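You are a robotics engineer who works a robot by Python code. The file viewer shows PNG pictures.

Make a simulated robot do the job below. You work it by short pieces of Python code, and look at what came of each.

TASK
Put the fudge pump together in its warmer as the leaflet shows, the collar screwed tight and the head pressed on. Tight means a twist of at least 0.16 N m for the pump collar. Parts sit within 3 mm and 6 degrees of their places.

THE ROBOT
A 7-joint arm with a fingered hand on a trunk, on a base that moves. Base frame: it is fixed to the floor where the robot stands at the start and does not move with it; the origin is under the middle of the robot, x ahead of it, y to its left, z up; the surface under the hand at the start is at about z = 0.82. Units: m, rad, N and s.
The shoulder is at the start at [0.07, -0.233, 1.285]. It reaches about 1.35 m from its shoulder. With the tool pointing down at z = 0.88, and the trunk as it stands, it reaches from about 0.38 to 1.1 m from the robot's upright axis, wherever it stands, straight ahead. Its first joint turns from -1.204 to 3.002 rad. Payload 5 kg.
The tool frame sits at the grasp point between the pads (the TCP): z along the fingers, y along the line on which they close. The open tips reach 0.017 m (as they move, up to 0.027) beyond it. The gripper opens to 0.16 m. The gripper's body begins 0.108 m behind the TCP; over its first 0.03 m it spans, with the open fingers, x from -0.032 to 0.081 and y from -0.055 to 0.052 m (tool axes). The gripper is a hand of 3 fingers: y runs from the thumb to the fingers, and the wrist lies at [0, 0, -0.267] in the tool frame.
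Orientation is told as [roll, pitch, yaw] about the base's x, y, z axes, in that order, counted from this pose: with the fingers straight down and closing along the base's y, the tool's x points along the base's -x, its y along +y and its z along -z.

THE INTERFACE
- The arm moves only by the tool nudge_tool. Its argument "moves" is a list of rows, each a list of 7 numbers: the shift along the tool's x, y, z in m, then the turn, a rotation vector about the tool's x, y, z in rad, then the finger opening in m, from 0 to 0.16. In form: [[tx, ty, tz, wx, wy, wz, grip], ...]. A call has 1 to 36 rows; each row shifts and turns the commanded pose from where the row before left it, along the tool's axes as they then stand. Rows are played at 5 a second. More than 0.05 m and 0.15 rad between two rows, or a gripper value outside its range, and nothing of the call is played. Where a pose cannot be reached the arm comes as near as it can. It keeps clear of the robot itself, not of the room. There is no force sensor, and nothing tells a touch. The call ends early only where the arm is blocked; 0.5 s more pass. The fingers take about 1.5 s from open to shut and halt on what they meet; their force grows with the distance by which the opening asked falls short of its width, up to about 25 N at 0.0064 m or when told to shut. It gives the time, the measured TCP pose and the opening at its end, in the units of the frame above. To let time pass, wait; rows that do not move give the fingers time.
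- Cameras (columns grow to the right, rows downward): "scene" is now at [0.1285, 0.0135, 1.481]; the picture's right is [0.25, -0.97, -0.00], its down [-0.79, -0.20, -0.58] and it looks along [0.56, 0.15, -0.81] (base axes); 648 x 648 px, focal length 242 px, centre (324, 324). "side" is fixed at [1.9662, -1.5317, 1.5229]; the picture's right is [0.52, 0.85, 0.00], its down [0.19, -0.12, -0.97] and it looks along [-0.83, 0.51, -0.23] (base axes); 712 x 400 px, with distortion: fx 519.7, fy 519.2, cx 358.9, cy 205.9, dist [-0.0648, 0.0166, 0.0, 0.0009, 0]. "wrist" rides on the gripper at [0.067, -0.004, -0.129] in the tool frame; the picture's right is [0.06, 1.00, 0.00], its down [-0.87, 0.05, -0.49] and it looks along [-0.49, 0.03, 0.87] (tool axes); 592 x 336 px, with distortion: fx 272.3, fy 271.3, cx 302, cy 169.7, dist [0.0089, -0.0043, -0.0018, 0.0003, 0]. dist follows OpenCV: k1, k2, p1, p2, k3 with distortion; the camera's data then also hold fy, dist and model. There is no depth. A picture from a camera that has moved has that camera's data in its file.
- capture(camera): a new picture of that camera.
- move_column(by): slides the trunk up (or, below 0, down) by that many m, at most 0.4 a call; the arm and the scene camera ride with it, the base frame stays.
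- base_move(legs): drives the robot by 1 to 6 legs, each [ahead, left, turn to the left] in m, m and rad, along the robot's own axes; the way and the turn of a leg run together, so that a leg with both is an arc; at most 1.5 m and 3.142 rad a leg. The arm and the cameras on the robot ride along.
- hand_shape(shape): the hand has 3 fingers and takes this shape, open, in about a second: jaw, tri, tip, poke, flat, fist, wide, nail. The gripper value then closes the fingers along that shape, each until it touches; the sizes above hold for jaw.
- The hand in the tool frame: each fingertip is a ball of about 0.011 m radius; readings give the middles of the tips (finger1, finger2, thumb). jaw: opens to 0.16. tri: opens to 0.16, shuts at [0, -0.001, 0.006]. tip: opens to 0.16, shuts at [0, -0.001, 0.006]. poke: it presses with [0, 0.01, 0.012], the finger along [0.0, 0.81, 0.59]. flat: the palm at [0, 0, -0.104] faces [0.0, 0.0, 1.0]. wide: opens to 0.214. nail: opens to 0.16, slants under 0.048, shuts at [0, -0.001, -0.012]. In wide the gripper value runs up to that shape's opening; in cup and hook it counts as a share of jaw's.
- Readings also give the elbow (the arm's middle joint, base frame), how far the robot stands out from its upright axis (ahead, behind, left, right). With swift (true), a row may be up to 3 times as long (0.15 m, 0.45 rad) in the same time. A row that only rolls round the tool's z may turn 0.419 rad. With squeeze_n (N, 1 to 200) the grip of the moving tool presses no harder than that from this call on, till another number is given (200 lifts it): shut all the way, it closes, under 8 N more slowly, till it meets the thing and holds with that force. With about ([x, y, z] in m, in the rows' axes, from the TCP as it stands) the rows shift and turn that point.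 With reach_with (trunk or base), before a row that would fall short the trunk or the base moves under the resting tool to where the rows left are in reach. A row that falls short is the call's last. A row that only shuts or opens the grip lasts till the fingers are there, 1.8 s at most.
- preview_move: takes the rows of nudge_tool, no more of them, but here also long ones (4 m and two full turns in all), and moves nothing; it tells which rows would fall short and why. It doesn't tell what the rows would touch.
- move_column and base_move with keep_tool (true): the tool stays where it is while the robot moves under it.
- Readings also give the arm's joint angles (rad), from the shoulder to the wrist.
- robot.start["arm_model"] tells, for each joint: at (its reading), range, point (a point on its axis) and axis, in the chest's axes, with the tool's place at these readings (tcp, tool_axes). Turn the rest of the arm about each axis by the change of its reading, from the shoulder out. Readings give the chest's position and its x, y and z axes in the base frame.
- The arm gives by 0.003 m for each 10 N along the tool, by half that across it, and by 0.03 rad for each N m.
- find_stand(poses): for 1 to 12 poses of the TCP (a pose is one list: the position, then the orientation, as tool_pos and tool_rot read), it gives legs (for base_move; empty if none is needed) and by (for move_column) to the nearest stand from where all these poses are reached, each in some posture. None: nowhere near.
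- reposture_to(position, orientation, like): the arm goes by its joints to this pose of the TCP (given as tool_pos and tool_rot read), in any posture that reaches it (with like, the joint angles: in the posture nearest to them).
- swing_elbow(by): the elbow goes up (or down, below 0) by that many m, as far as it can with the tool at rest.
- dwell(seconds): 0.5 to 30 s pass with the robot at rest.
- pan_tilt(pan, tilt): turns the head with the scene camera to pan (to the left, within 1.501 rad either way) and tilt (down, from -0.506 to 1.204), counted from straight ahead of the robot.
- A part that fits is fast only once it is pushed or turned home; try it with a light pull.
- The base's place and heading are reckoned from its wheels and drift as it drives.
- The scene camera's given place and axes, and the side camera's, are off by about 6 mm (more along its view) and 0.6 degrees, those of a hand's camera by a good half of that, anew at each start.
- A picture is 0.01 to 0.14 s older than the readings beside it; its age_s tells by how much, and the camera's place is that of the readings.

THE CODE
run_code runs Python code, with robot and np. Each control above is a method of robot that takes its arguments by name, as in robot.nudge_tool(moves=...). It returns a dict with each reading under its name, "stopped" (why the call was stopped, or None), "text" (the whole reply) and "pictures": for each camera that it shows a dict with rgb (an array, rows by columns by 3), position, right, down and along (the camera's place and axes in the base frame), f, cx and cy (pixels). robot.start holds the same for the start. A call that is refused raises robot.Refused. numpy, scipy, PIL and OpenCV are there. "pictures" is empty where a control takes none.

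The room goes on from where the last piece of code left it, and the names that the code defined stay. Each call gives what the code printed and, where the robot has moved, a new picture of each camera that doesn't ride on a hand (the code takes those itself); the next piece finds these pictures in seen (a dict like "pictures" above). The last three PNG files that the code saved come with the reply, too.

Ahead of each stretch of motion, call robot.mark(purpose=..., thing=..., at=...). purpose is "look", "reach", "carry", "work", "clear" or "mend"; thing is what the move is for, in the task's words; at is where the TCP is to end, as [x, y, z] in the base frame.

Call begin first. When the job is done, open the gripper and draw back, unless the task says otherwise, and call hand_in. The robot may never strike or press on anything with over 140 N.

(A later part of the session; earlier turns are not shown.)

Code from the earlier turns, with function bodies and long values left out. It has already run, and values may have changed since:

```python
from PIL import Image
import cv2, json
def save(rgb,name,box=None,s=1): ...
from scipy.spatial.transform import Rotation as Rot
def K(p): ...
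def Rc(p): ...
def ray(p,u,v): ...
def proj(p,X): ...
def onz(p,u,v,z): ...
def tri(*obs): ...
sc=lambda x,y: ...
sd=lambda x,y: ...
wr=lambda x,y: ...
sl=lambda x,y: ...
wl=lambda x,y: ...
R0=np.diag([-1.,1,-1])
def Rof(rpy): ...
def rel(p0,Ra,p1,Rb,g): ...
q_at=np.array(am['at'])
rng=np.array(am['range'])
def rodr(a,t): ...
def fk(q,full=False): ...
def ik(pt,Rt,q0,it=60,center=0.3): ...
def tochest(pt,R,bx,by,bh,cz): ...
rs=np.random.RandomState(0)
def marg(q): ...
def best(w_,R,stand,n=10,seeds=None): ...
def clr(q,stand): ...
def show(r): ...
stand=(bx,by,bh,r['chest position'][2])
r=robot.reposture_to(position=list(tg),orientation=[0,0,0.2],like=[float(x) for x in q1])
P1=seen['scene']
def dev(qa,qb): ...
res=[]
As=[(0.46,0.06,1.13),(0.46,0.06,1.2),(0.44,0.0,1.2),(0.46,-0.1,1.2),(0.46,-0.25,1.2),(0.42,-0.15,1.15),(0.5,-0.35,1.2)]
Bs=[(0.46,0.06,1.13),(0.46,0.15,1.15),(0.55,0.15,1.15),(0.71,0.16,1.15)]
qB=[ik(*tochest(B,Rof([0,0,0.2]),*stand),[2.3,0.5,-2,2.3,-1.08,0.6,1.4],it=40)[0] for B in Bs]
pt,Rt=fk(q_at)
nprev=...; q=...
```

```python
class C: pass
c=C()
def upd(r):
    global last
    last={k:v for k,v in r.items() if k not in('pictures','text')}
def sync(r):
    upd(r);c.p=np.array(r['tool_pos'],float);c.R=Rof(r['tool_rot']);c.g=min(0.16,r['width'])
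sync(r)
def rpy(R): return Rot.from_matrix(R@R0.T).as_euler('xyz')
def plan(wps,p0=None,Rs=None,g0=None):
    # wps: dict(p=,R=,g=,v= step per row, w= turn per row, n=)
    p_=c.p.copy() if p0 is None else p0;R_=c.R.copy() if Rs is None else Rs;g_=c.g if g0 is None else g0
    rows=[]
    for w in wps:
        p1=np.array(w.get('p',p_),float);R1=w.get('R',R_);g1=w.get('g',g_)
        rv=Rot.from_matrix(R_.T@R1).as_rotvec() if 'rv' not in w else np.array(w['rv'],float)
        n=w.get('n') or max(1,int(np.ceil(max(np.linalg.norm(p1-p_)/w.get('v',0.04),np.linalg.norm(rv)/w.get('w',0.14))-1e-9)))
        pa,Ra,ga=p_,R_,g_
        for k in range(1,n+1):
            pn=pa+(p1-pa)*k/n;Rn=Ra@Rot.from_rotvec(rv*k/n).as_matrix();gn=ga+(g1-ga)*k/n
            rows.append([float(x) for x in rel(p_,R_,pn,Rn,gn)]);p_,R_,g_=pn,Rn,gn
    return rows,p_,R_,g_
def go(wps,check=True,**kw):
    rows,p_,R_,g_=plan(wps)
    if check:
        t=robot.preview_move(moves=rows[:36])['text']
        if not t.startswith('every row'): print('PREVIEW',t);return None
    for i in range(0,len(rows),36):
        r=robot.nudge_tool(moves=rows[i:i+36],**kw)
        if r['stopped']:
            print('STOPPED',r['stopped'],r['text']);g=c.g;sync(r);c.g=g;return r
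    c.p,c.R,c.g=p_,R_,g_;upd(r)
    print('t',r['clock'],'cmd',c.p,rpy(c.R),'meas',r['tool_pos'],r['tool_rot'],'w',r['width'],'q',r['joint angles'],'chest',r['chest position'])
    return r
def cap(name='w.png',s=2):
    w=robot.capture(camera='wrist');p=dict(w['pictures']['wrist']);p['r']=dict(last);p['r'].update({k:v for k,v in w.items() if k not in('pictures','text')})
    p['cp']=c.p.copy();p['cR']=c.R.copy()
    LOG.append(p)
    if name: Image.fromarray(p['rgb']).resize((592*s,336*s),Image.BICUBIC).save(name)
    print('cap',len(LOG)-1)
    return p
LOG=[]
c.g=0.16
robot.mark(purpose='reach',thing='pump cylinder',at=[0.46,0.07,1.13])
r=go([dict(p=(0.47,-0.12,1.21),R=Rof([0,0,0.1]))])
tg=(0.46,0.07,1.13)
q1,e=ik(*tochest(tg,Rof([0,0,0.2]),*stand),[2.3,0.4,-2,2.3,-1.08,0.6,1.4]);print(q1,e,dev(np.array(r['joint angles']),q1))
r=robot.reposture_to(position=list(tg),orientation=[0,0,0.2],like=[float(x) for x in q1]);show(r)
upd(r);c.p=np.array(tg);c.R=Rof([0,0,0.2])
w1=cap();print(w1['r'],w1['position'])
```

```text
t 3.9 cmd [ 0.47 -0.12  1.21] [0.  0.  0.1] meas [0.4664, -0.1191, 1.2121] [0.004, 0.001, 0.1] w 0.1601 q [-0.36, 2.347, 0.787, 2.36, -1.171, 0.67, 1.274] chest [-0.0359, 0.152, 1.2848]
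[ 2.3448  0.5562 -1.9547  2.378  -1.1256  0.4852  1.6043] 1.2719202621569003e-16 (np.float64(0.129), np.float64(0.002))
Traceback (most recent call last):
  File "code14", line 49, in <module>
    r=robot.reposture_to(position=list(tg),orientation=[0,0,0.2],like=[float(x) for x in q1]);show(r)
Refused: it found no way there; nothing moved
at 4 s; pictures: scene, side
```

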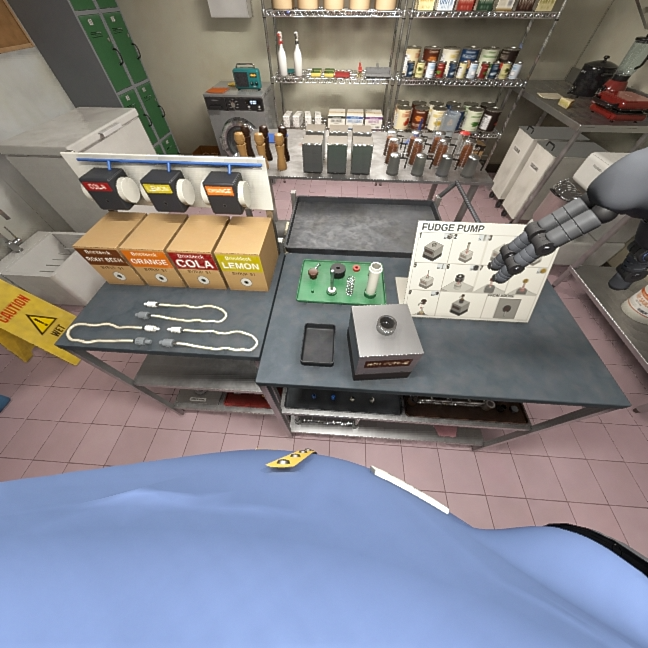

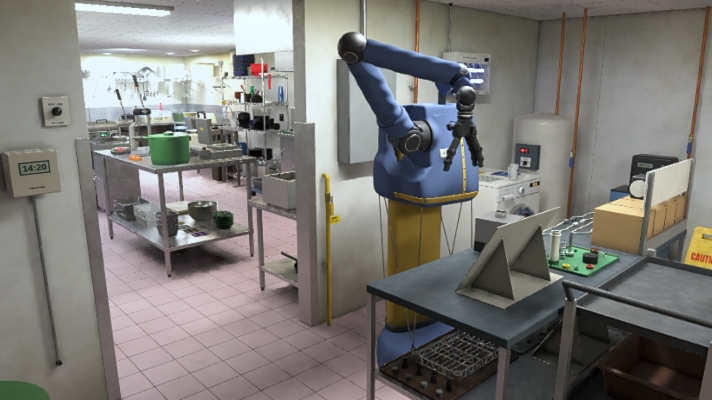

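```python
done=False
qn=np.array(last['joint angles'])
for tg in [(0.47,0.1,1.15),(0.5,0.1,1.15),(0.5,0.1,1.2),(0.55,0.12,1.15),(0.55,0.12,1.2),(0.6,0.15,1.15),(0.66,0.16,1.15),(0.71,0.16,1.15)]:
    q1,e=ik(*tochest(tg,Rof([0,0,0.2]),*stand),[2.3,0.4,-2,2.3,-1.08,0.6,1.4])
    try:
        robot.mark(purpose='reach',thing='pump cylinder',at=list(tg))
        r=robot.reposture_to(position=list(tg),orientation=[0,0,0.2],like=[float(x) for x in q1]);show(r);done=True;break
    except robot.Refused as ex: print(tg,dev(qn,q1),ex)
if done:
    upd(r);c.p=np.array(tg);c.R=Rof([0,0,0.2])
w1=cap();print(w1['r'],w1['position'])
```

```text
(0.47, 0.1, 1.15) (np.float64(0.126), np.float64(0.001)) it found no way there; nothing moved
(0.5, 0.1, 1.15) (np.float64(0.131), np.float64(0.004)) it found no way there; nothing moved
(0.5, 0.1, 1.2) (np.float64(0.13), np.float64(0.011)) it found no way there; nothing moved
(0.55, 0.12, 1.15) (np.float64(0.137), np.float64(0.006)) it found no way there; nothing moved
(0.55, 0.12, 1.2) (np.float64(0.136), np.float64(0.017)) it found no way there; nothing moved
(0.6, 0.15, 1.15) (np.float64(0.143), np.float64(0.009)) it found no way there; nothing moved
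(0.66, 0.16, 1.15) (np.float64(0.154), np.float64(0.02)) it found no way there; nothing moved
(0.71, 0.16, 1.15) (np.float64(0.168), np.float64(0.032)) it found no way there; nothing moved
cap 0
{'stopped': None, 'clock': 3.9, 'tool_pos': [0.4664, -0.1191, 1.2121], 'tool_rot': [0.004, 0.001, 0.1], 'width': 0.1601, 'shape': 'jaw', 'fingertips': [[0.015, 0.09, 0.0058], [-0.0147, 0.0896, 0.0063], [-0.0002, -0.0916, 0.0057]], 'joint angles': [-0.36, 2.347, 0.787, 2.36, -1.171, 0.67, 1.274], 'elbow': [0.1985, -0.4595, 1.6637], "joints allow a turn about the tool's z of": [1.745, -4.189], 'trunk travel left (down, up)': [-0.675, 0.265], 'robot x, y, heading': [-0.0379, 0.1534, -0.001], 'stands out': [0.566, 0.28, 0.28, 0.719], 'chest position': [-0.0359, 0.152, 1.2848], 'chest axes': [[1.0, -0.0011, -0.0026], [0.0011, 1.0, 0.0041], [0.0026, -0.0041, 1.0]], 'head pan, tilt': [0.257, 0.946], 'taken': ''} [ 0.3995 -0.1308  1.343 ]
at 4 s; pictures: scene, side, w.png
```

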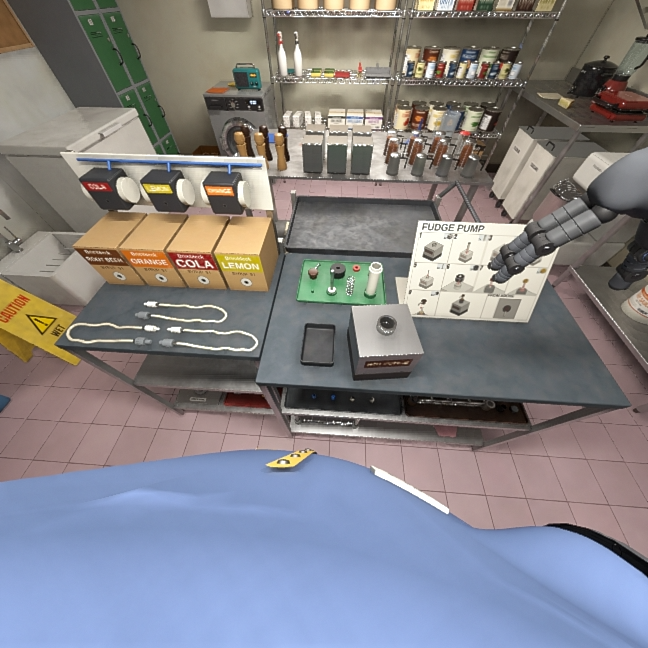

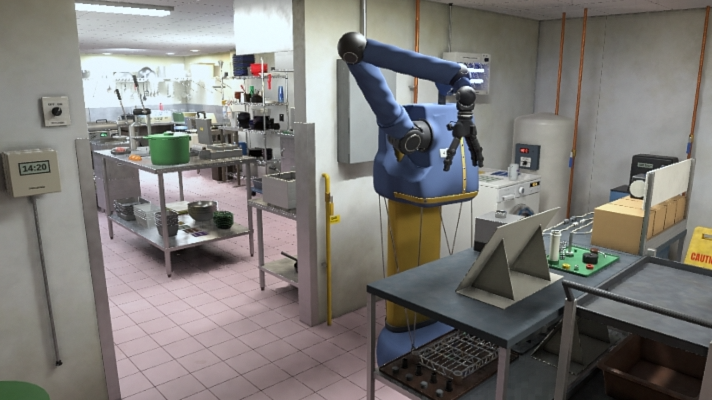

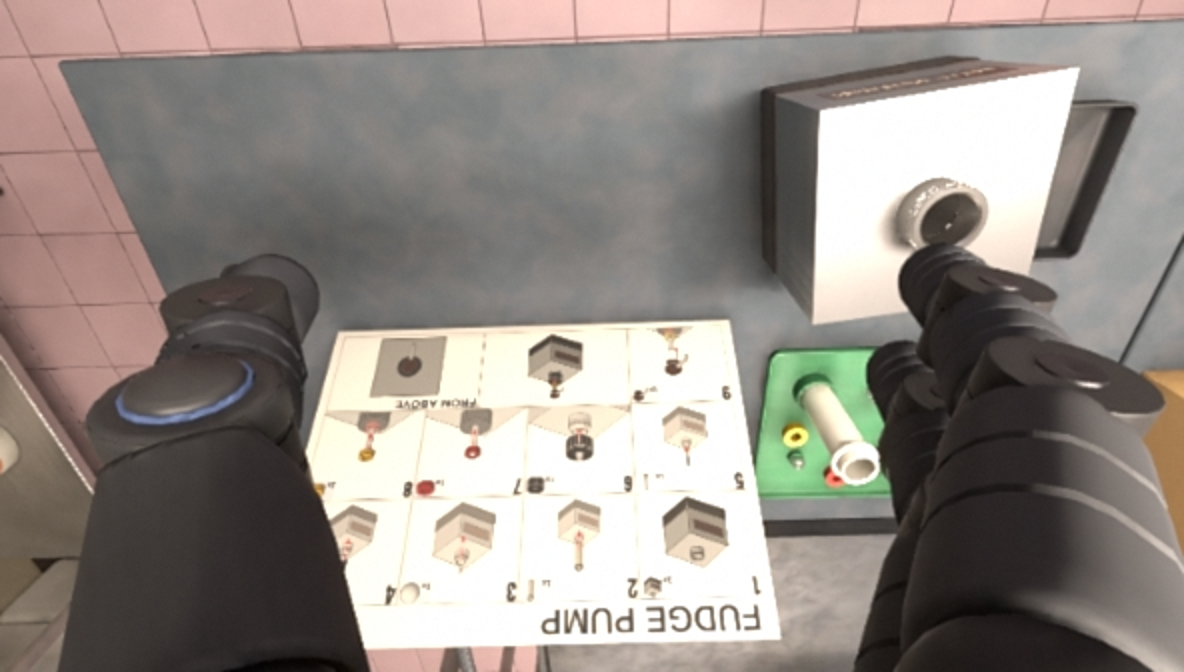

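```python
work3=[(0.71,0.16,1.16),(0.46,0.105,1.16),(0.46,0.105,1.0),(0.796,0.179,0.84),(0.74,0.38,0.86),(0.74,0.38,1.1)]
res=[]
for bx_,by_ in [(-0.04,0.15),(-0.06,0.3),(-0.08,0.45),(-0.1,0.6)]:
  for bh_ in [0,0.25,0.5,0.75]:
    for cz in [1.05,1.15,1.285]:
        s_=(bx_,by_,bh_,cz);ms=[]
        for w_ in work3:
            q,e=ik(*tochest(w_,Rof([0,0,0.3]),*s_),q_at,it=30)
            ms.append(round(float(marg(q)),2) if e<0.002 else -round(float(e),2))
        res.append((min(ms),s_,ms))
res.sort(key=lambda t:-t[0])
for x in res[:10]:print(x)
# rows along the joint path
tg=(0.47,0.1,1.15)
q1,e=ik(*tochest(tg,Rof([0,0,0.2]),*stand),[2.3,0.4,-2,2.3,-1.08,0.6,1.4])
off=np.array([stand[0],stand[1],stand[3]])
wps=[]
for t in np.linspace(0,1,21)[1:]:
    p_,R_=fk(qn+(q1-qn)*t);wps.append(dict(p=p_+off,R=R_,n=1))
wps+=[dict(p=(0.71,0.16,1.1),n=1),dict(p=(0.796,0.179,0.84),n=1),dict(p=(0.74,0.38,0.86),n=1)]
rows=plan(wps)[0]
print(np.round(np.array(rows),3))
print(robot.preview_move(moves=rows)['text'])
```

```text
(0.14, (-0.1, 0.6, 0.5, 1.285), [0.29, 0.14, 0.23, 0.5, 0.38, 0.31])
(0.11, (-0.1, 0.6, 0.25, 1.285), [0.23, 0.27, 0.26, 0.13, 0.11, 0.14])
(0.05, (-0.1, 0.6, 0.25, 1.15), [0.09, 0.13, 0.3, 0.26, 0.16, 0.05])
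(0.04, (-0.08, 0.45, 0.5, 1.15), [0.14, 0.09, 0.04, 0.41, 0.26, 0.13])
(0.01, (-0.08, 0.45, 0.5, 1.285), [0.29, 0.06, 0.01, 0.35, 0.21, 0.22])
(0.01, (-0.1, 0.6, 0.5, 1.15), [0.13, 0.01, 0.16, 0.47, 0.38, 0.19])
(0.0, (-0.08, 0.45, 0.25, 1.285), [0.19, 0.12, 0.08, 0.08, 0.0, 0.01])
(-0.0, (-0.08, 0.45, 0.5, 1.05), [0.01, -0.0, 0.13, 0.33, 0.23, 0.03])
(-0.01, (-0.08, 0.45, 0.75, 1.285), [0.24, 0.02, -0.01, 0.54, 0.52, 0.35])
(-0.02, (-0.06, 0.3, 0.5, 1.05), [0.0, 0.05, 0.01, 0.26, 0.08, -0.02])
[[ 0.014 -0.035 -0.018 -0.053 -0.051  0.129  0.16 ]
 [ 0.004 -0.036 -0.007 -0.076 -0.038  0.113  0.16 ]
 [ 0.002 -0.027 -0.001 -0.088 -0.025  0.094  0.16 ]
 [ 0.001 -0.017  0.005 -0.096 -0.01   0.074  0.16 ]
 [ 0.    -0.007  0.01  -0.098  0.005  0.053  0.16 ]
 [ 0.     0.002  0.015 -0.095  0.02   0.033  0.16 ]
 [ 0.001  0.011  0.02  -0.087  0.033  0.013  0.16 ]
 [ 0.002  0.019  0.024 -0.074  0.045 -0.006  0.16 ]
 [ 0.004  0.025  0.028 -0.057  0.054 -0.022  0.16 ]
 [ 0.005  0.029  0.03  -0.037  0.06  -0.036  0.16 ]
 [ 0.006  0.031  0.031 -0.014  0.062 -0.047  0.16 ]
 [ 0.007  0.032  0.031  0.011  0.061 -0.054  0.16 ]
 [ 0.007  0.03   0.03   0.036  0.056 -0.058  0.16 ]
 [ 0.007  0.027  0.027  0.06   0.047 -0.057  0.16 ]
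 [ 0.006  0.022  0.024  0.084  0.036 -0.052  0.16 ]
 [ 0.004  0.015  0.019  0.105  0.022 -0.043  0.16 ]
 [ 0.002  0.007  0.013  0.123  0.007 -0.031  0.16 ]
 [-0.001 -0.002  0.007  0.137 -0.009 -0.015  0.16 ]
 [-0.004 -0.013  0.001  0.148 -0.025  0.004  0.16 ]
 [-0.007 -0.024 -0.005  0.155 -0.041  0.026  0.16 ]
 [-0.247  0.01   0.05   0.     0.     0.     0.16 ]
 [-0.088  0.001  0.26   0.     0.     0.     0.16 ]
 [ 0.015  0.208 -0.02   0.     0.     0.     0.16 ]]
would fall short: row 20, 21, 22, 23 (row 20: joint 2 at its end (1 is at the shoulder); short by 0.016 m and 0.122 rad; another posture of the arm reaches the last pose; with reach_with the robot looks for a place from which the rows are in reach)
fingertips at the last pose, as now bent (base frame): [[0.706, 0.465, 0.856], [0.735, 0.471, 0.856], [0.757, 0.29, 0.857]]
at 4 s; pictures: scene, side
```

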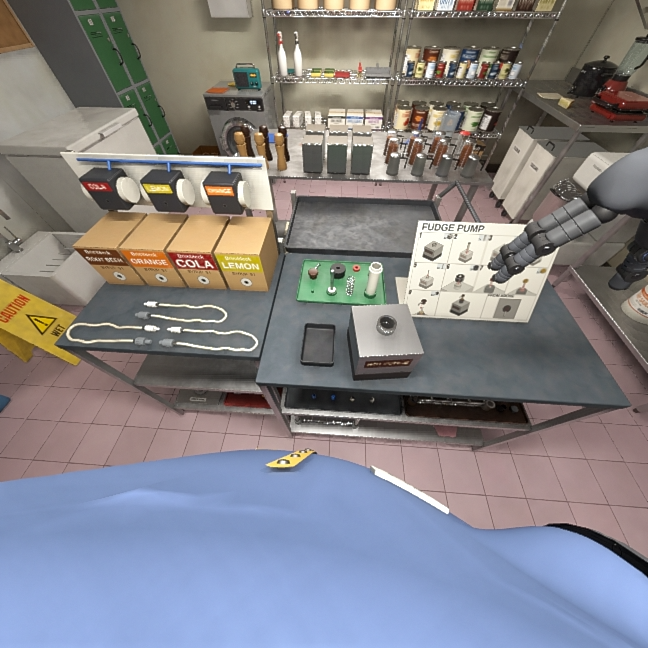

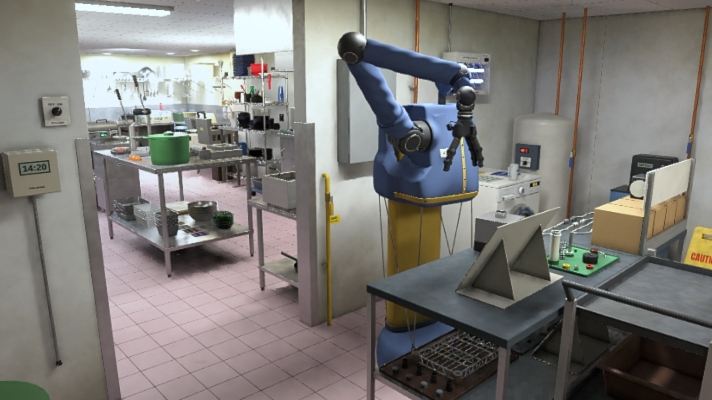

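```python
sol=[]
for k in range(120):
    q0=rs.uniform(rng[:,0],rng[:,1])
    q,e=ik(*tochest((0.71,0.16,1.15),Rof([0,0,0.2]),*stand),q0,it=40,center=0)
    if e<0.002: sol.append(q)
sol=np.array(sorted(sol,key=lambda q:q[0]))
for q in sol[::2]: print(np.round(q,2),dev(qn,q),np.round(fk(q,True)[2][3],2))
for c_ in [(58,346),(262,358),(258,383),(628,406)]: print(onz(P1,*c_,0.82))
res=[]
for bx_,by_ in [(-0.08,0.5),(-0.1,0.55),(-0.1,0.6),(-0.13,0.6),(-0.12,0.7)]:
  for bh_ in [0.25,0.35,0.45]:
    for cz in [1.285]:
        s_=(bx_,by_,bh_,cz);ms=[]
        for w_ in work3:
            q,e=ik(*tochest(w_,Rof([0,0,0.3]),*s_),q_at,it=30)
            ms.append(round(float(marg(q)),2) if e<0.002 else -round(float(e),2))
        res.append((min(ms),s_,ms))
res.sort(key=lambda t:-t[0])
for x in res[:10]:print(x)
```

```text
[ 2.04  0.34 -1.79  1.68 -1.47  0.44  1.12] (np.float64(0.201), np.float64(0.049)) [ 0.55 -0.38  0.24]
[ 2.04  0.34 -1.79  1.68 -1.47  0.44  1.12] (np.float64(0.2), np.float64(0.049)) [ 0.55 -0.38  0.24]
[ 2.04  0.34 -1.79  1.68 -1.47  0.44  1.12] (np.float64(0.2), np.float64(0.049)) [ 0.55 -0.38  0.24]
[ 2.04  0.34 -1.79  1.68 -1.47  0.44  1.12] (np.float64(0.2), np.float64(0.049)) [ 0.55 -0.38  0.24]
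[ 2.04  0.34 -1.79  1.68 -1.47  0.44  1.12] (np.float64(0.2), np.float64(0.049)) [ 0.55 -0.38  0.24]
[ 2.04  0.34 -1.79  1.68 -1.47  0.44  1.12] (np.float64(0.2), np.float64(0.049)) [ 0.55 -0.38  0.24]
[ 2.04  0.34 -1.79  1.68 -1.47  0.44  1.12] (np.float64(0.2), np.float64(0.049)) [ 0.55 -0.38  0.24]
[ 2.16  0.31 -1.96  1.7  -1.29  0.53  1.16] (np.float64(0.183), np.float64(0.036)) [ 0.53 -0.36  0.29]
[ 2.29  0.25 -2.16  1.73 -1.08  0.63  1.23] (np.float64(0.164), np.float64(0.033)) [ 0.49 -0.33  0.35]
[ 2.44  0.14 -2.4   1.76 -0.75  0.72  1.36] (np.float64(0.141), np.float64(0.045)) [ 0.45 -0.28  0.41]
[ 2.5   0.07 -2.53  1.78 -0.57  0.76  1.44] (np.float64(0.176), np.float64(0.054)) [ 0.43 -0.24  0.43]
[0.2527 1.089  0.82  ]
[0.3757 0.4447 0.82  ]
[0.2983 0.4239 0.82  ]
[ 0.4889 -0.5683  0.82  ]
(0.22, (-0.12, 0.7, 0.35, 1.285), [0.28, 0.22, 0.39, 0.23, 0.26, 0.26])
(0.2, (-0.1, 0.6, 0.35, 1.285), [0.27, 0.23, 0.24, 0.24, 0.2, 0.22])
(0.2, (-0.13, 0.6, 0.45, 1.285), [0.28, 0.2, 0.29, 0.32, 0.27, 0.26])
(0.17, (-0.1, 0.55, 0.45, 1.285), [0.28, 0.2, 0.17, 0.35, 0.25, 0.25])
(0.17, (-0.1, 0.6, 0.45, 1.285), [0.29, 0.17, 0.23, 0.39, 0.31, 0.28])
(0.17, (-0.13, 0.6, 0.35, 1.285), [0.26, 0.25, 0.3, 0.19, 0.17, 0.19])
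(0.16, (-0.12, 0.7, 0.45, 1.285), [0.29, 0.16, 0.32, 0.4, 0.4, 0.32])
(0.15, (-0.1, 0.55, 0.35, 1.285), [0.26, 0.23, 0.18, 0.21, 0.15, 0.18])
(0.12, (-0.12, 0.7, 0.25, 1.285), [0.24, 0.26, 0.44, 0.12, 0.16, 0.19])
(0.11, (-0.1, 0.6, 0.25, 1.285), [0.23, 0.27, 0.26, 0.13, 0.11, 0.14])
at 4 s; pictures: none, as the robot has not moved
```

```python
done=False
for tg in [(0.66,0.17,1.15),(0.71,0.17,1.15),(0.66,0.17,1.2),(0.6,0.25,1.15),(0.66,0.17,1.1)]:
    try:
        robot.mark(purpose='reach',thing='pump cylinder',at=list(tg))
        r=robot.reposture_to(position=list(tg),orientation=[0,0,0.2]);show(r);done=True;break
    except robot.Refused as ex: print(tg,ex)
if done:
    upd(r);c.p=np.array(tg);c.R=Rof([0,0,0.2])
    w1=cap();print(w1['r'],w1['position'])
```

```text
(0.66, 0.17, 1.15) it found no way there; nothing moved
(0.71, 0.17, 1.15) it found no way there; nothing moved
(0.66, 0.17, 1.2) it found no way there; nothing moved
(0.6, 0.25, 1.15) it found no way there; nothing moved
(0.66, 0.17, 1.1) it found no way there; nothing moved
at 4 s; pictures: scene, side
```

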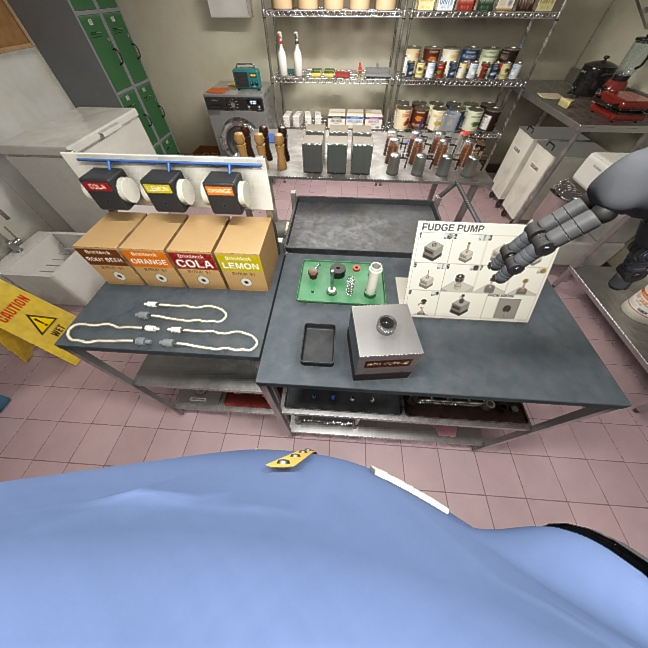

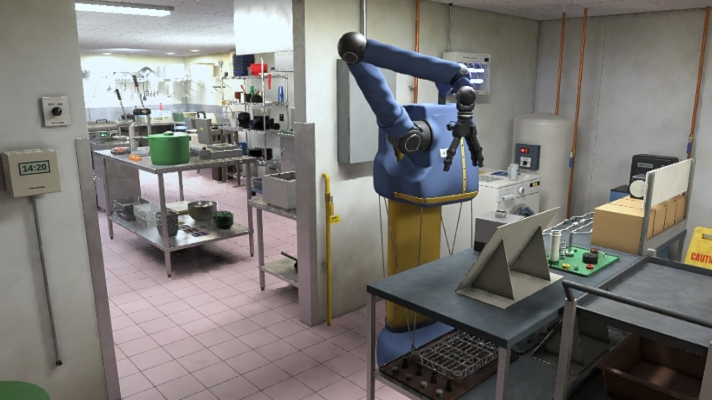

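```python
print(onz(P1,75,362,0),onz(P1,8,400,0),onz(P1,60,305,0))
q=qn.copy()
s1=np.array([-0.11,0.62,0.38,1.285]);s0=np.array(stand)
for t in np.linspace(0,1,6):
    s_=s0+(s1-s0)*t
    q,e=ik(*tochest(c.p,c.R,*s_),q,it=30);print(np.round(s_,2),np.round(q,2),round(e,4),np.round(fk(q,True)[2][3],2))
for w_ in work3+[(0.768,0.156,0.84),(0.68,0.295,0.93),(0.69,0.23,0.9),(0.82,0.23,0.84)]:
    q,e=ik(*tochest(w_,Rof([0,0,0.3]),*s1),q,it=30);print(w_,np.round(q,2),round(e,4),round(marg(q),2),clr(q,s1))
```

```text
[0.3837 2.0048 0.    ] [0.0672 2.1902 0.    ] [0.7666 2.5454 0.    ]
[-0.04  0.15 -0.    1.28] [-0.33  2.37  0.7   2.34 -1.11  0.66  1.25] 0.0 [ 0.23 -0.6   0.39]
[-0.05  0.25  0.08  1.28] [-0.07  2.31  0.31  2.31 -1.14  0.65  1.  ] 0.0 [ 0.13 -0.63  0.39]
[-0.07  0.34  0.15  1.28] [ 0.16  2.32 -0.08  2.22 -1.15  0.64  0.75] 0.0 [ 0.04 -0.64  0.38]
[-0.08  0.43  0.23  1.28] [ 0.31  2.36 -0.4   2.1  -1.16  0.64  0.51] 0.0 [-0.02 -0.63  0.38]
[-0.1   0.53  0.3   1.28] [ 0.38  2.4  -0.66  1.94 -1.15  0.65  0.28] 0.0 [-0.05 -0.62  0.38]
[-0.11  0.62  0.38  1.28] [ 0.39  2.42 -0.88  1.74 -1.1   0.71  0.08] 0.0 [-0.07 -0.62  0.38]
(0.71, 0.16, 1.16) [-0.19  2.29 -0.15  1.71 -1.07  0.65  0.41] 0.0 0.28 [0.444, 0.353, 0.132]
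(0.46, 0.105, 1.16) [ 0.47  2.35 -0.63  2.18 -1.14  0.54  0.39] 0.0 0.21 [0.548, 0.464, 0.317]
(0.46, 0.105, 1.0) [ 0.42  2.19 -0.82  2.23 -0.99  0.26  0.44] 0.0 0.28 [0.431, 0.365, 0.247]
(0.796, 0.179, 0.84) [-0.89  2.13  0.18  1.51 -0.8   0.39  0.49] 0.0 0.26 [0.169, 0.111, 0.11]
(0.74, 0.38, 0.86) [-0.92  2.27  0.34  1.78 -0.82  0.27  0.83] 0.0 0.24 [0.344, 0.314, 0.312]
(0.74, 0.38, 1.1) [-0.54  2.32  0.31  1.79 -1.06  0.53  0.77] 0.0 0.25 [0.494, 0.416, 0.313]
(0.768, 0.156, 0.84) [-0.81  2.1   0.1   1.57 -0.8   0.36  0.47] 0.0 0.34 [0.154, 0.088, 0.087]
(0.68, 0.295, 0.93) [-0.59  2.14  0.14  1.93 -0.93  0.27  0.73] 0.0 0.43 [0.331, 0.267, 0.24]
(0.69, 0.23, 0.9) [-0.57  2.08  0.04  1.85 -0.9   0.27  0.61] 0.0 0.48 [0.264, 0.198, 0.175]
(0.82, 0.23, 0.84) [-0.95  2.22  0.22  1.49 -0.76  0.42  0.57] 0.0 0.2 [0.211, 0.166, 0.165]
at 4 s; pictures: none, as the robot has not moved
```

```python
robot.mark(purpose='reach',thing='pump cylinder',at=[0.47,-0.12,1.21])
r=robot.base_move(legs=[[0.0176,0.475,0.38]],keep_tool=True);show(r)
sync(r);c.g=0.16
bx,by,bh=r['robot x, y, heading'];stand=(bx,by,bh,r['chest position'][2])
w1=cap()
for yaw in [0.3,1.5,-1.2]:
    wps=[dict(p=x,R=Rof([0,0,yaw]),n=1) for x in [(0.46,0.07,1.13),(0.71,0.16,1.1),(0.71,0.16,0.95),(0.71,0.16,1.16),(0.46,0.105,1.16),(0.46,0.105,1.0),(0.46,0.105,1.1),(0.796,0.179,1.0),(0.796,0.179,0.84),(0.74,0.38,1.0),(0.74,0.38,0.86),(0.6,0.3,1.1),(0.46,0.105,1.1)]]
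    print(robot.preview_move(moves=plan(wps)[0])['text'])
```

```text
{'stopped': None, 'clock': 13.8, 'tool_pos': [0.4682, -0.1131, 1.2125], 'tool_rot': [0.007, -0.003, 0.106], 'width': 0.1601, 'fingertips': [[0.015, 0.09, 0.0058], [-0.0147, 0.0896, 0.0063], [-0.0002, -0.0916, 0.0057]], 'joint angles': [0.62, 2.295, -0.778, 1.728, -1.45, 0.559, -0.007], 'chest position': [-0.1083, 0.618, 1.2845], 'robot x, y, heading': [-0.11, 0.6241, 0.385]}
cap 1
every row is in reach
fingertips at the last pose, as now bent (base frame): [[0.421, 0.186, 1.093], [0.45, 0.195, 1.093], [0.489, 0.017, 1.094]]
every row is in reach
fingertips at the last pose, as now bent (base frame): [[0.371, 0.096, 1.093], [0.374, 0.126, 1.093], [0.554, 0.098, 1.094]]
every row is in reach
fingertips at the last pose, as now bent (base frame): [[0.541, 0.151, 1.093], [0.552, 0.123, 1.093], [0.377, 0.071, 1.094]]
at 14 s; pictures: scene, side, w.png
```

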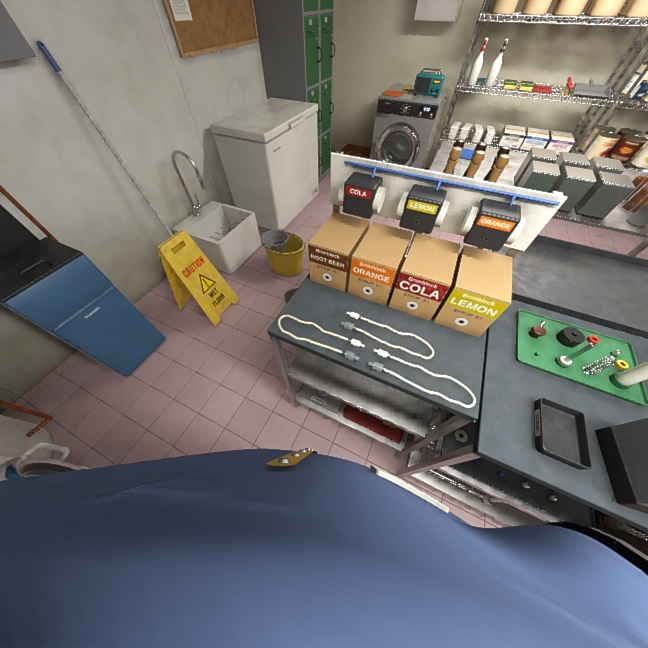

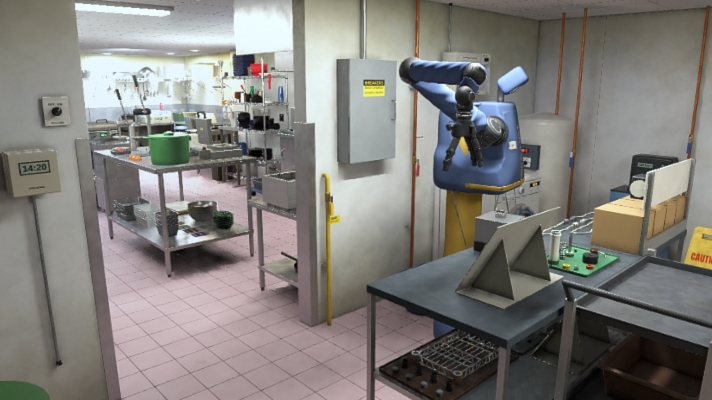

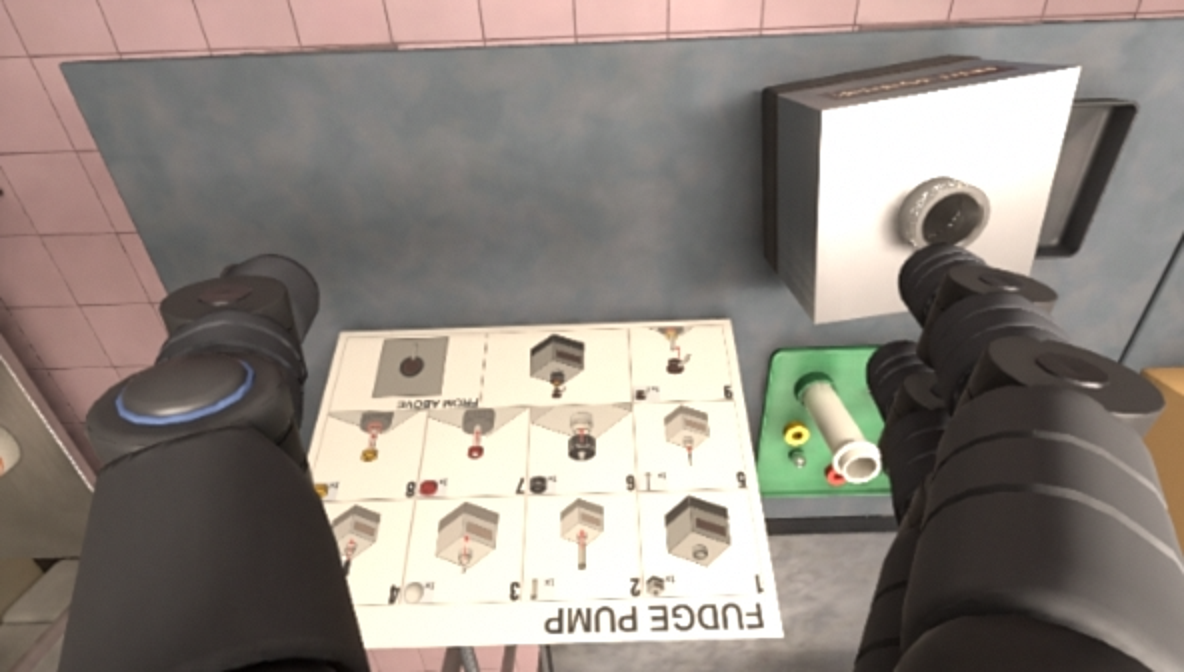

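```python
robot.mark(purpose='look',thing='warmer and pump parts',at=[0.468,-0.113,1.212])
r=robot.pan_tilt(pan=-1.05,tilt=0.65);upd(r)
robot.mark(purpose='reach',thing='pump cylinder',at=[0.46,0.10,1.08])
r=go([dict(p=(0.46,0.10,1.08),R=Rof([0,0,0.3]))])
w2=cap()
im=Image.fromarray(LOG[1]['rgb']).rotate(180)
im.crop((195,5,445,185)).resize((250*6,180*6),Image.BICUBIC).save('a.png')
```

```text
t 18.1 cmd [0.46 0.1  1.08] [0.  0.  0.3] meas [0.4595, 0.0986, 1.0744] [-0.003, -0.002, 0.298] w 0.1601 q [0.552, 2.243, -0.75, 2.229, -1.148, 0.377, 0.405] chest [-0.108, 0.6185, 1.2841]
cap 2
at 18 s; pictures: scene, side, w.png, a.png
```

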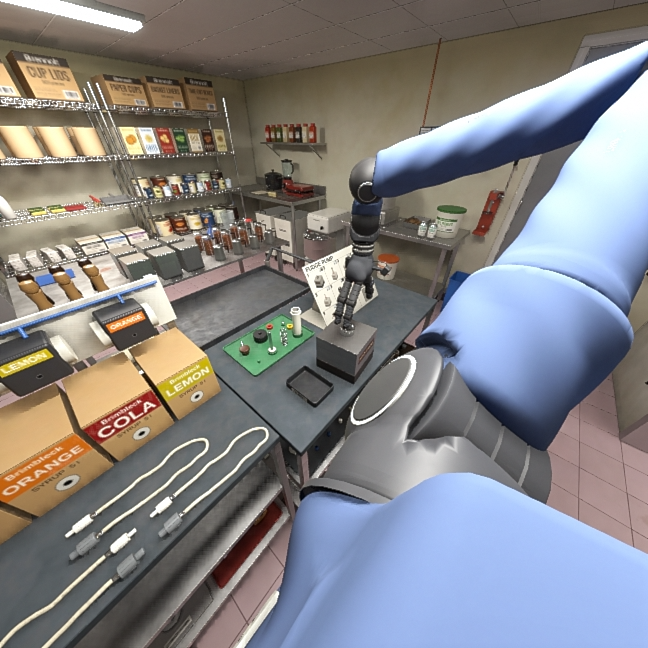

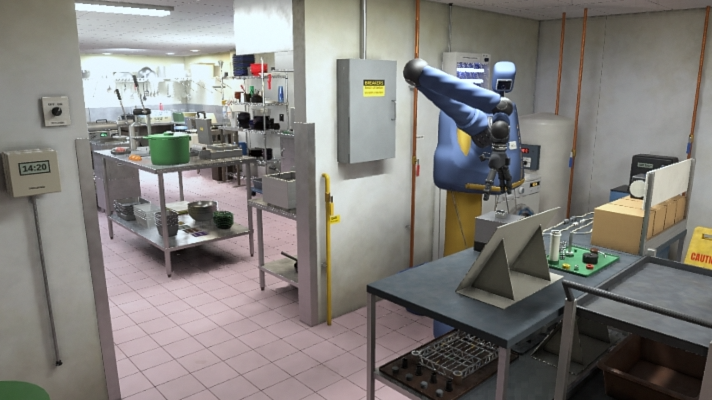

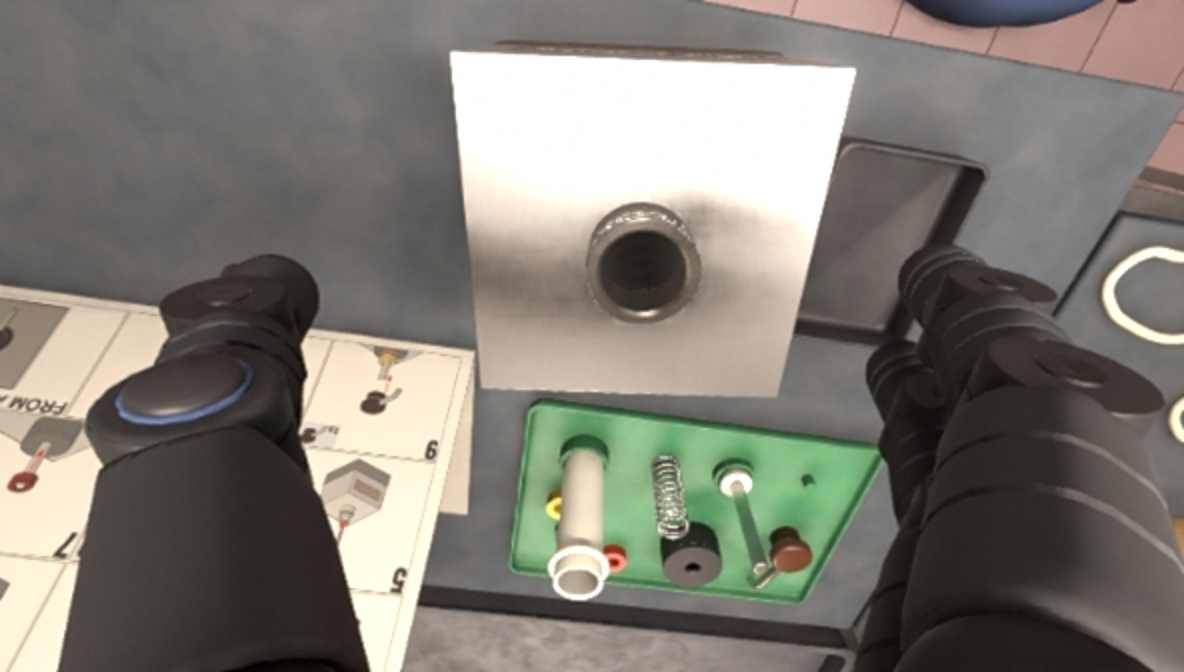

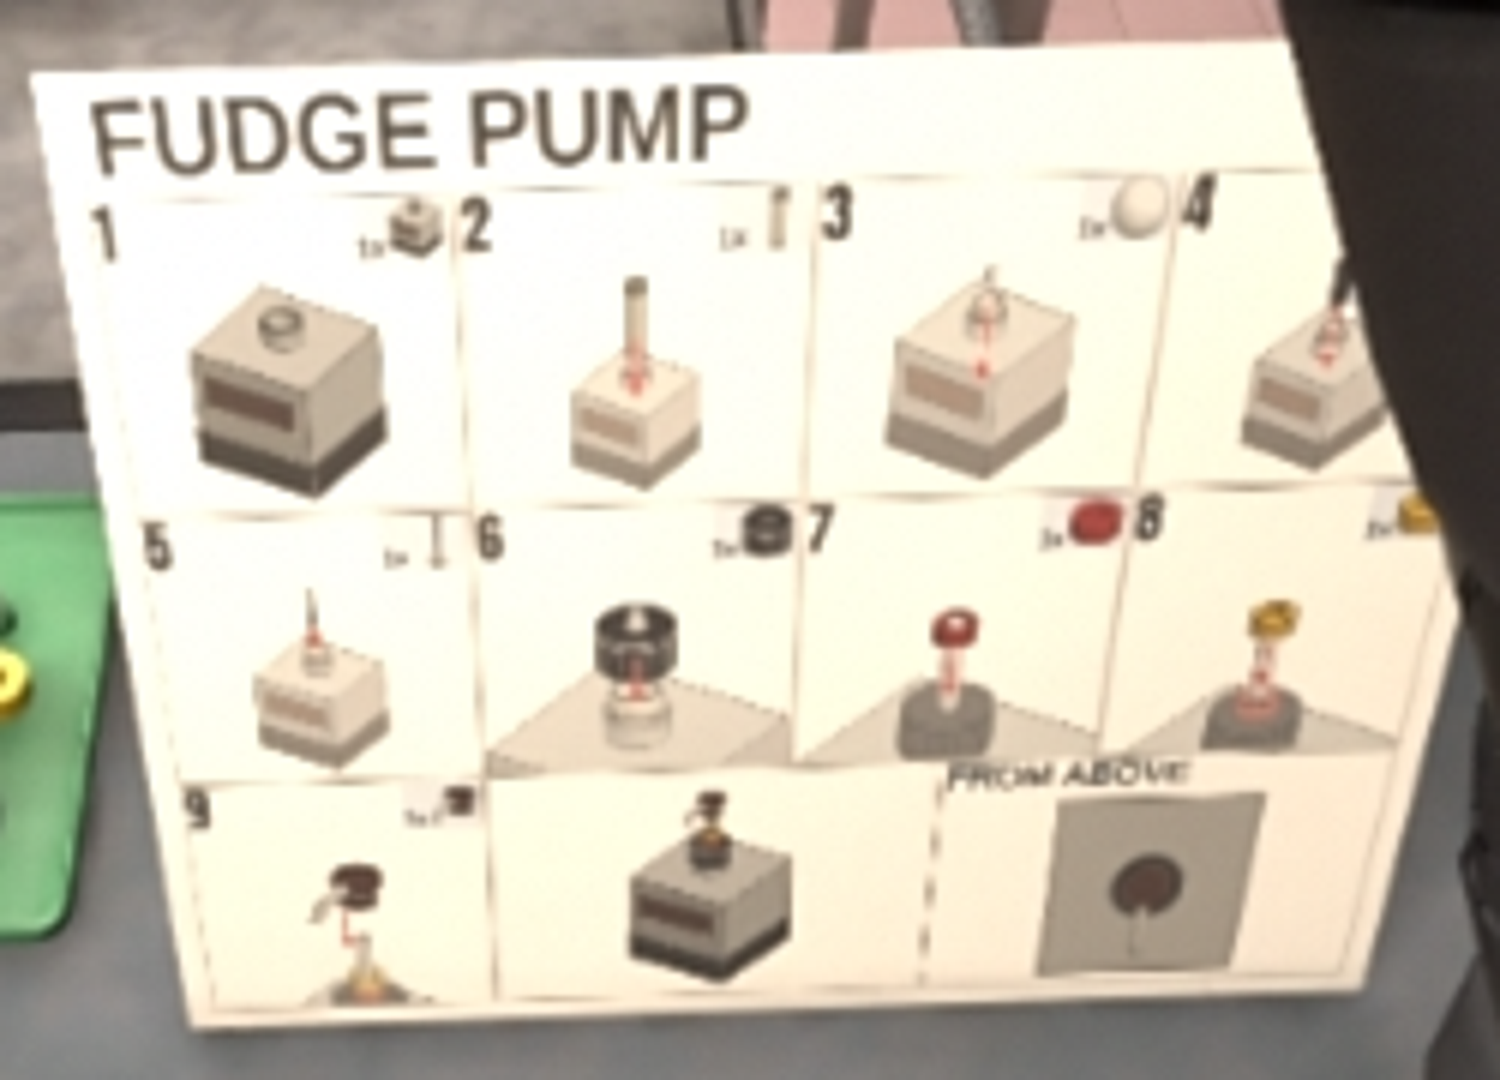

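```python
def zoom(p,box,s,name,marks=None,curves=None,gam=1.0):
    a=np.asarray(p['rgb']).astype(float)
    a=(255*(a/255)**gam).astype(np.uint8)
    x0,y0,x1,y1=box
    im=np.array(Image.fromarray(a).crop(box).resize(((x1-x0)*s,(y1-y0)*s),Image.BICUBIC))
    T=lambda uv:((np.asarray(uv)-[x0,y0]+.5)*s-.5)
    if curves is not None:
        for cv_ in curves:
            for q in T(cv_): cv2.circle(im,(int(round(q[0])),int(round(q[1]))),1,(255,0,255),-1)
    if marks is not None:
        for m in marks:
            q=T(m);cv2.drawMarker(im,(int(round(q[0])),int(round(q[1]))),(0,255,255),cv2.MARKER_CROSS,12,1)
    for x in range((x0//10+1)*10,x1,10):
        X=int((x-x0+.5)*s);cv2.line(im,(X,0),(X,6),(255,0,0),1);cv2.putText(im,str(x),(X-12,18),0,0.38,(255,0,0),1)
    for y in range((y0//10+1)*10,y1,10):
        Y=int((y-y0+.5)*s);cv2.line(im,(0,Y),(6,Y),(255,0,0),1);cv2.putText(im,str(y),(8,Y+4),0,0.38,(255,0,0),1)
    Image.fromarray(im).save(name)
def circ(cn,r_,n=72,R=None):
    t=np.linspace(0,2*np.pi,n,endpoint=False);X=np.c_[np.cos(t),np.sin(t),0*t]*r_
    if R is not None: X=X@R.T
    return np.array(cn)+X
zoom(w2,(280,90,365,175),10,'a.png',gam=0.8)
zoom(w2,(250,195,445,310),7,'b.png')
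zoom(LOG[1],(375,70,510,250),7,'c.png')
```

```text
at 18 s; pictures: a.png, b.png, c.png
```

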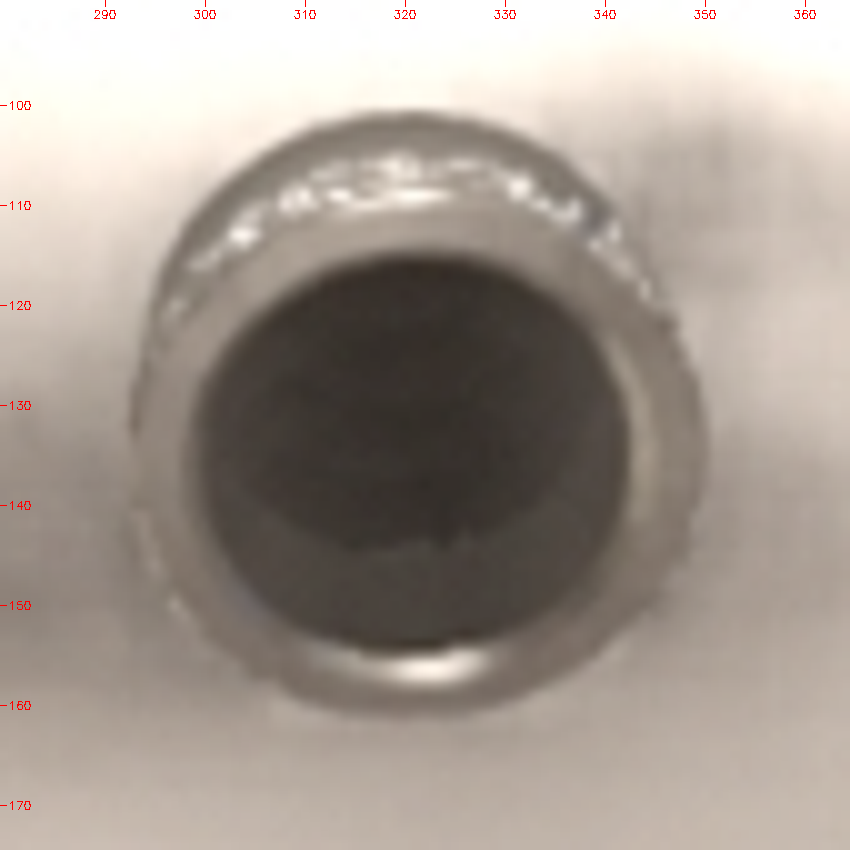

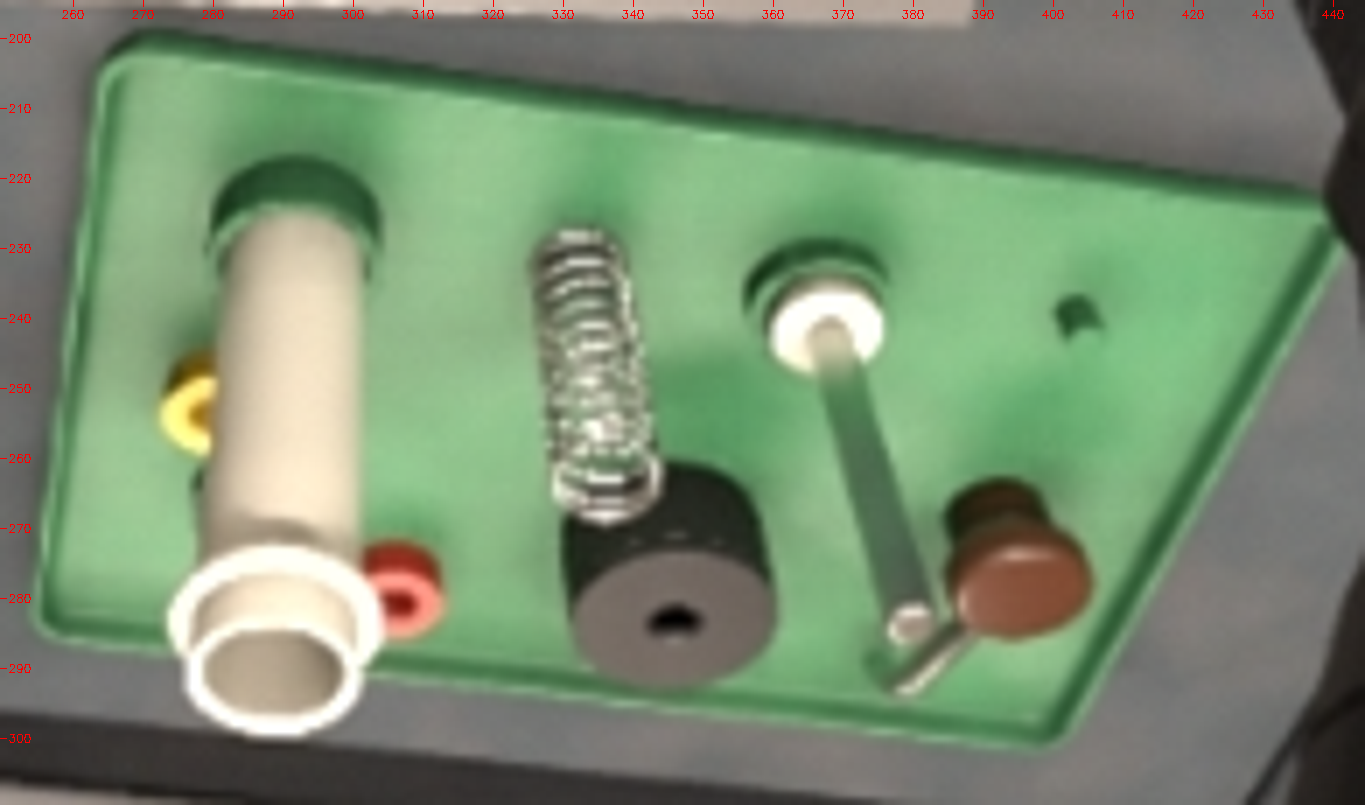

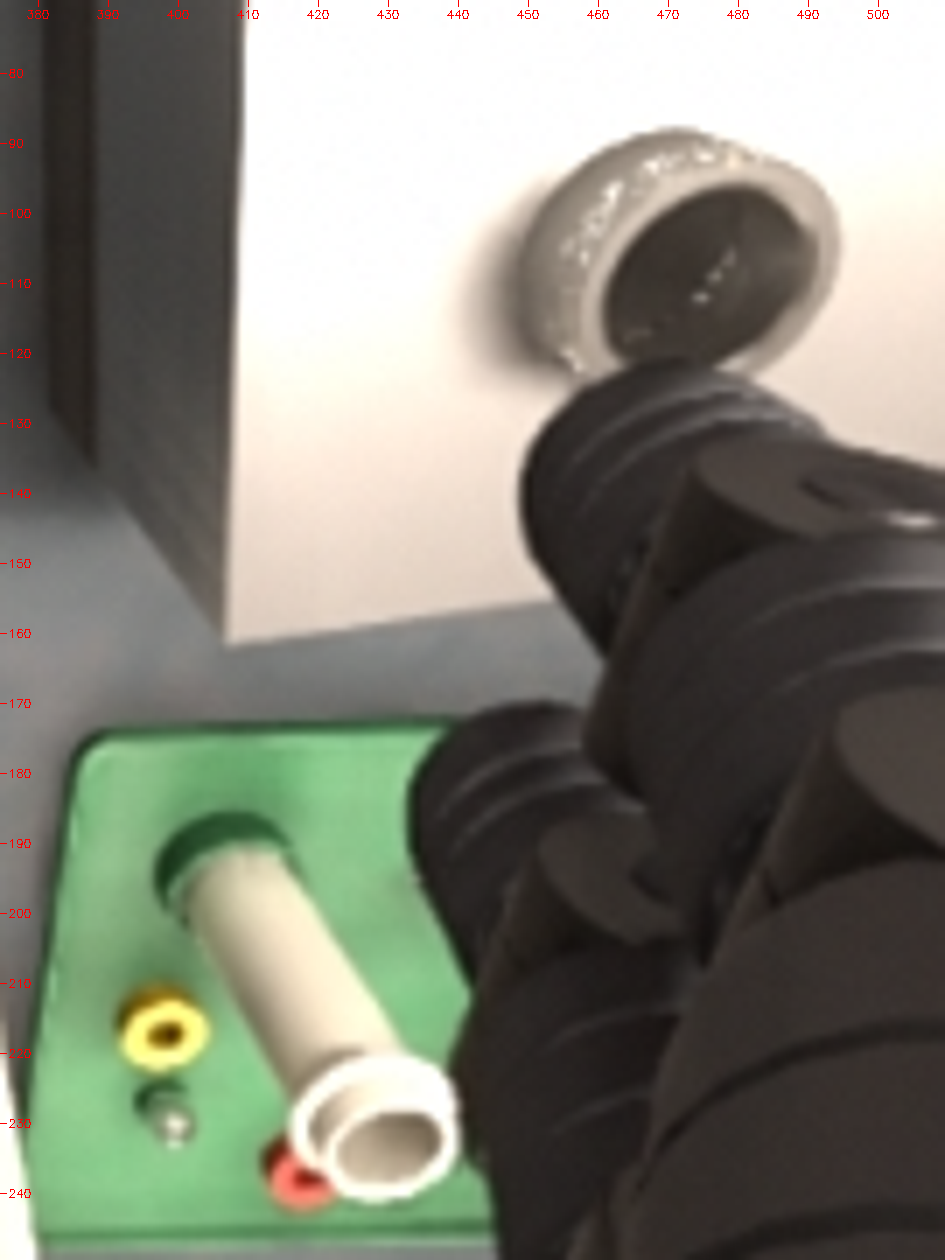

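```python
A,B=LOG[1],LOG[2]
print('neck',tri((A,475.7,109.5),(B,321,134.7)))
print('cyl',tri((A,429.3,233.7),(B,288.5,290.2)))
for nm,a,b in [('c1',(410.6,54.5),(225.3,25.5)),('c2',(539.8,33),(427,33.8)),('c3',(406.8,161.6),(240.2,194))]:
    print(nm,tri((A,*a),(B,*b)))
print('yellow',tri((A,398,217.2),(B,278.8,253.7)))
print('red',tri((A,418,237.7),(B,306.5,280.5)))
n_,_=tri((A,475.7,109.5),(B,321,134.7))
print('neck in',np.linalg.norm(onz(B,299.2,134.7,n_[2])-onz(B,342.6,134.7,n_[2])),'out',np.linalg.norm(onz(B,292.6,134.7,n_[2])-onz(B,350.4,134.7,n_[2])))
n_,_=tri((A,429.3,233.7),(B,288.5,290.2))
print('cyl in',np.linalg.norm(onz(B,278.4,290.2,n_[2])-onz(B,298.6,290.2,n_[2])),'out',np.linalg.norm(onz(B,276,290.2,n_[2])-onz(B,301.2,290.2,n_[2])),'fl',np.linalg.norm(onz(B,273.6,284,n_[2]-.012)-onz(B,304.3,284,n_[2]-.012)))
for p_ in (A,B):
    Rt=Rof(p_['r']['tool_rot']);print(Rt.T@(p_['position']-np.array(p_['r']['tool_pos'])),Rot.from_matrix(Rt.T@Rc(p_)).as_rotvec())
    print(proj(p_,np.array(p_['r']['tool_pos'])+np.array(p_['r']['fingertips'])@Rt.T))
```

```text
neck (array([0.4692, 0.1161, 0.9973]), [0.0007, 0.0007])
cyl (array([0.7136, 0.1718, 0.9583]), [0.0001, 0.0001])
c1 (array([0.4222, 0.0197, 0.9691]), [0.0013, 0.0013])
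c2 (array([0.3731, 0.1663, 0.9696]), [0.0013, 0.0013])
c3 (array([0.5683, 0.0687, 0.9721]), [0.0008, 0.0008])
yellow (array([0.7688, 0.1667, 0.8448]), [0.0, 0.0])
red (array([0.8333, 0.2463, 0.8327]), [0.0004, 0.0004])
neck in 0.03527402248642301 out 0.046975132153037905
cyl in 0.028015957297926584 out 0.034950272917961496 fl 0.043898733262456004
[ 0.0678 -0.0041 -0.1307] [-0.4087 -0.3883  1.4723]
[[470.7104 140.2727]
 [451.2214 185.835 ]
 [135.8308 146.607 ]]
[ 0.0677 -0.0066 -0.13  ] [-0.4111 -0.3856  1.4716]
[[474.8752 140.82  ]
 [454.8896 186.4284]
 [138.522  147.1594]]
at 18 s; pictures: none, as the robot has not moved
```

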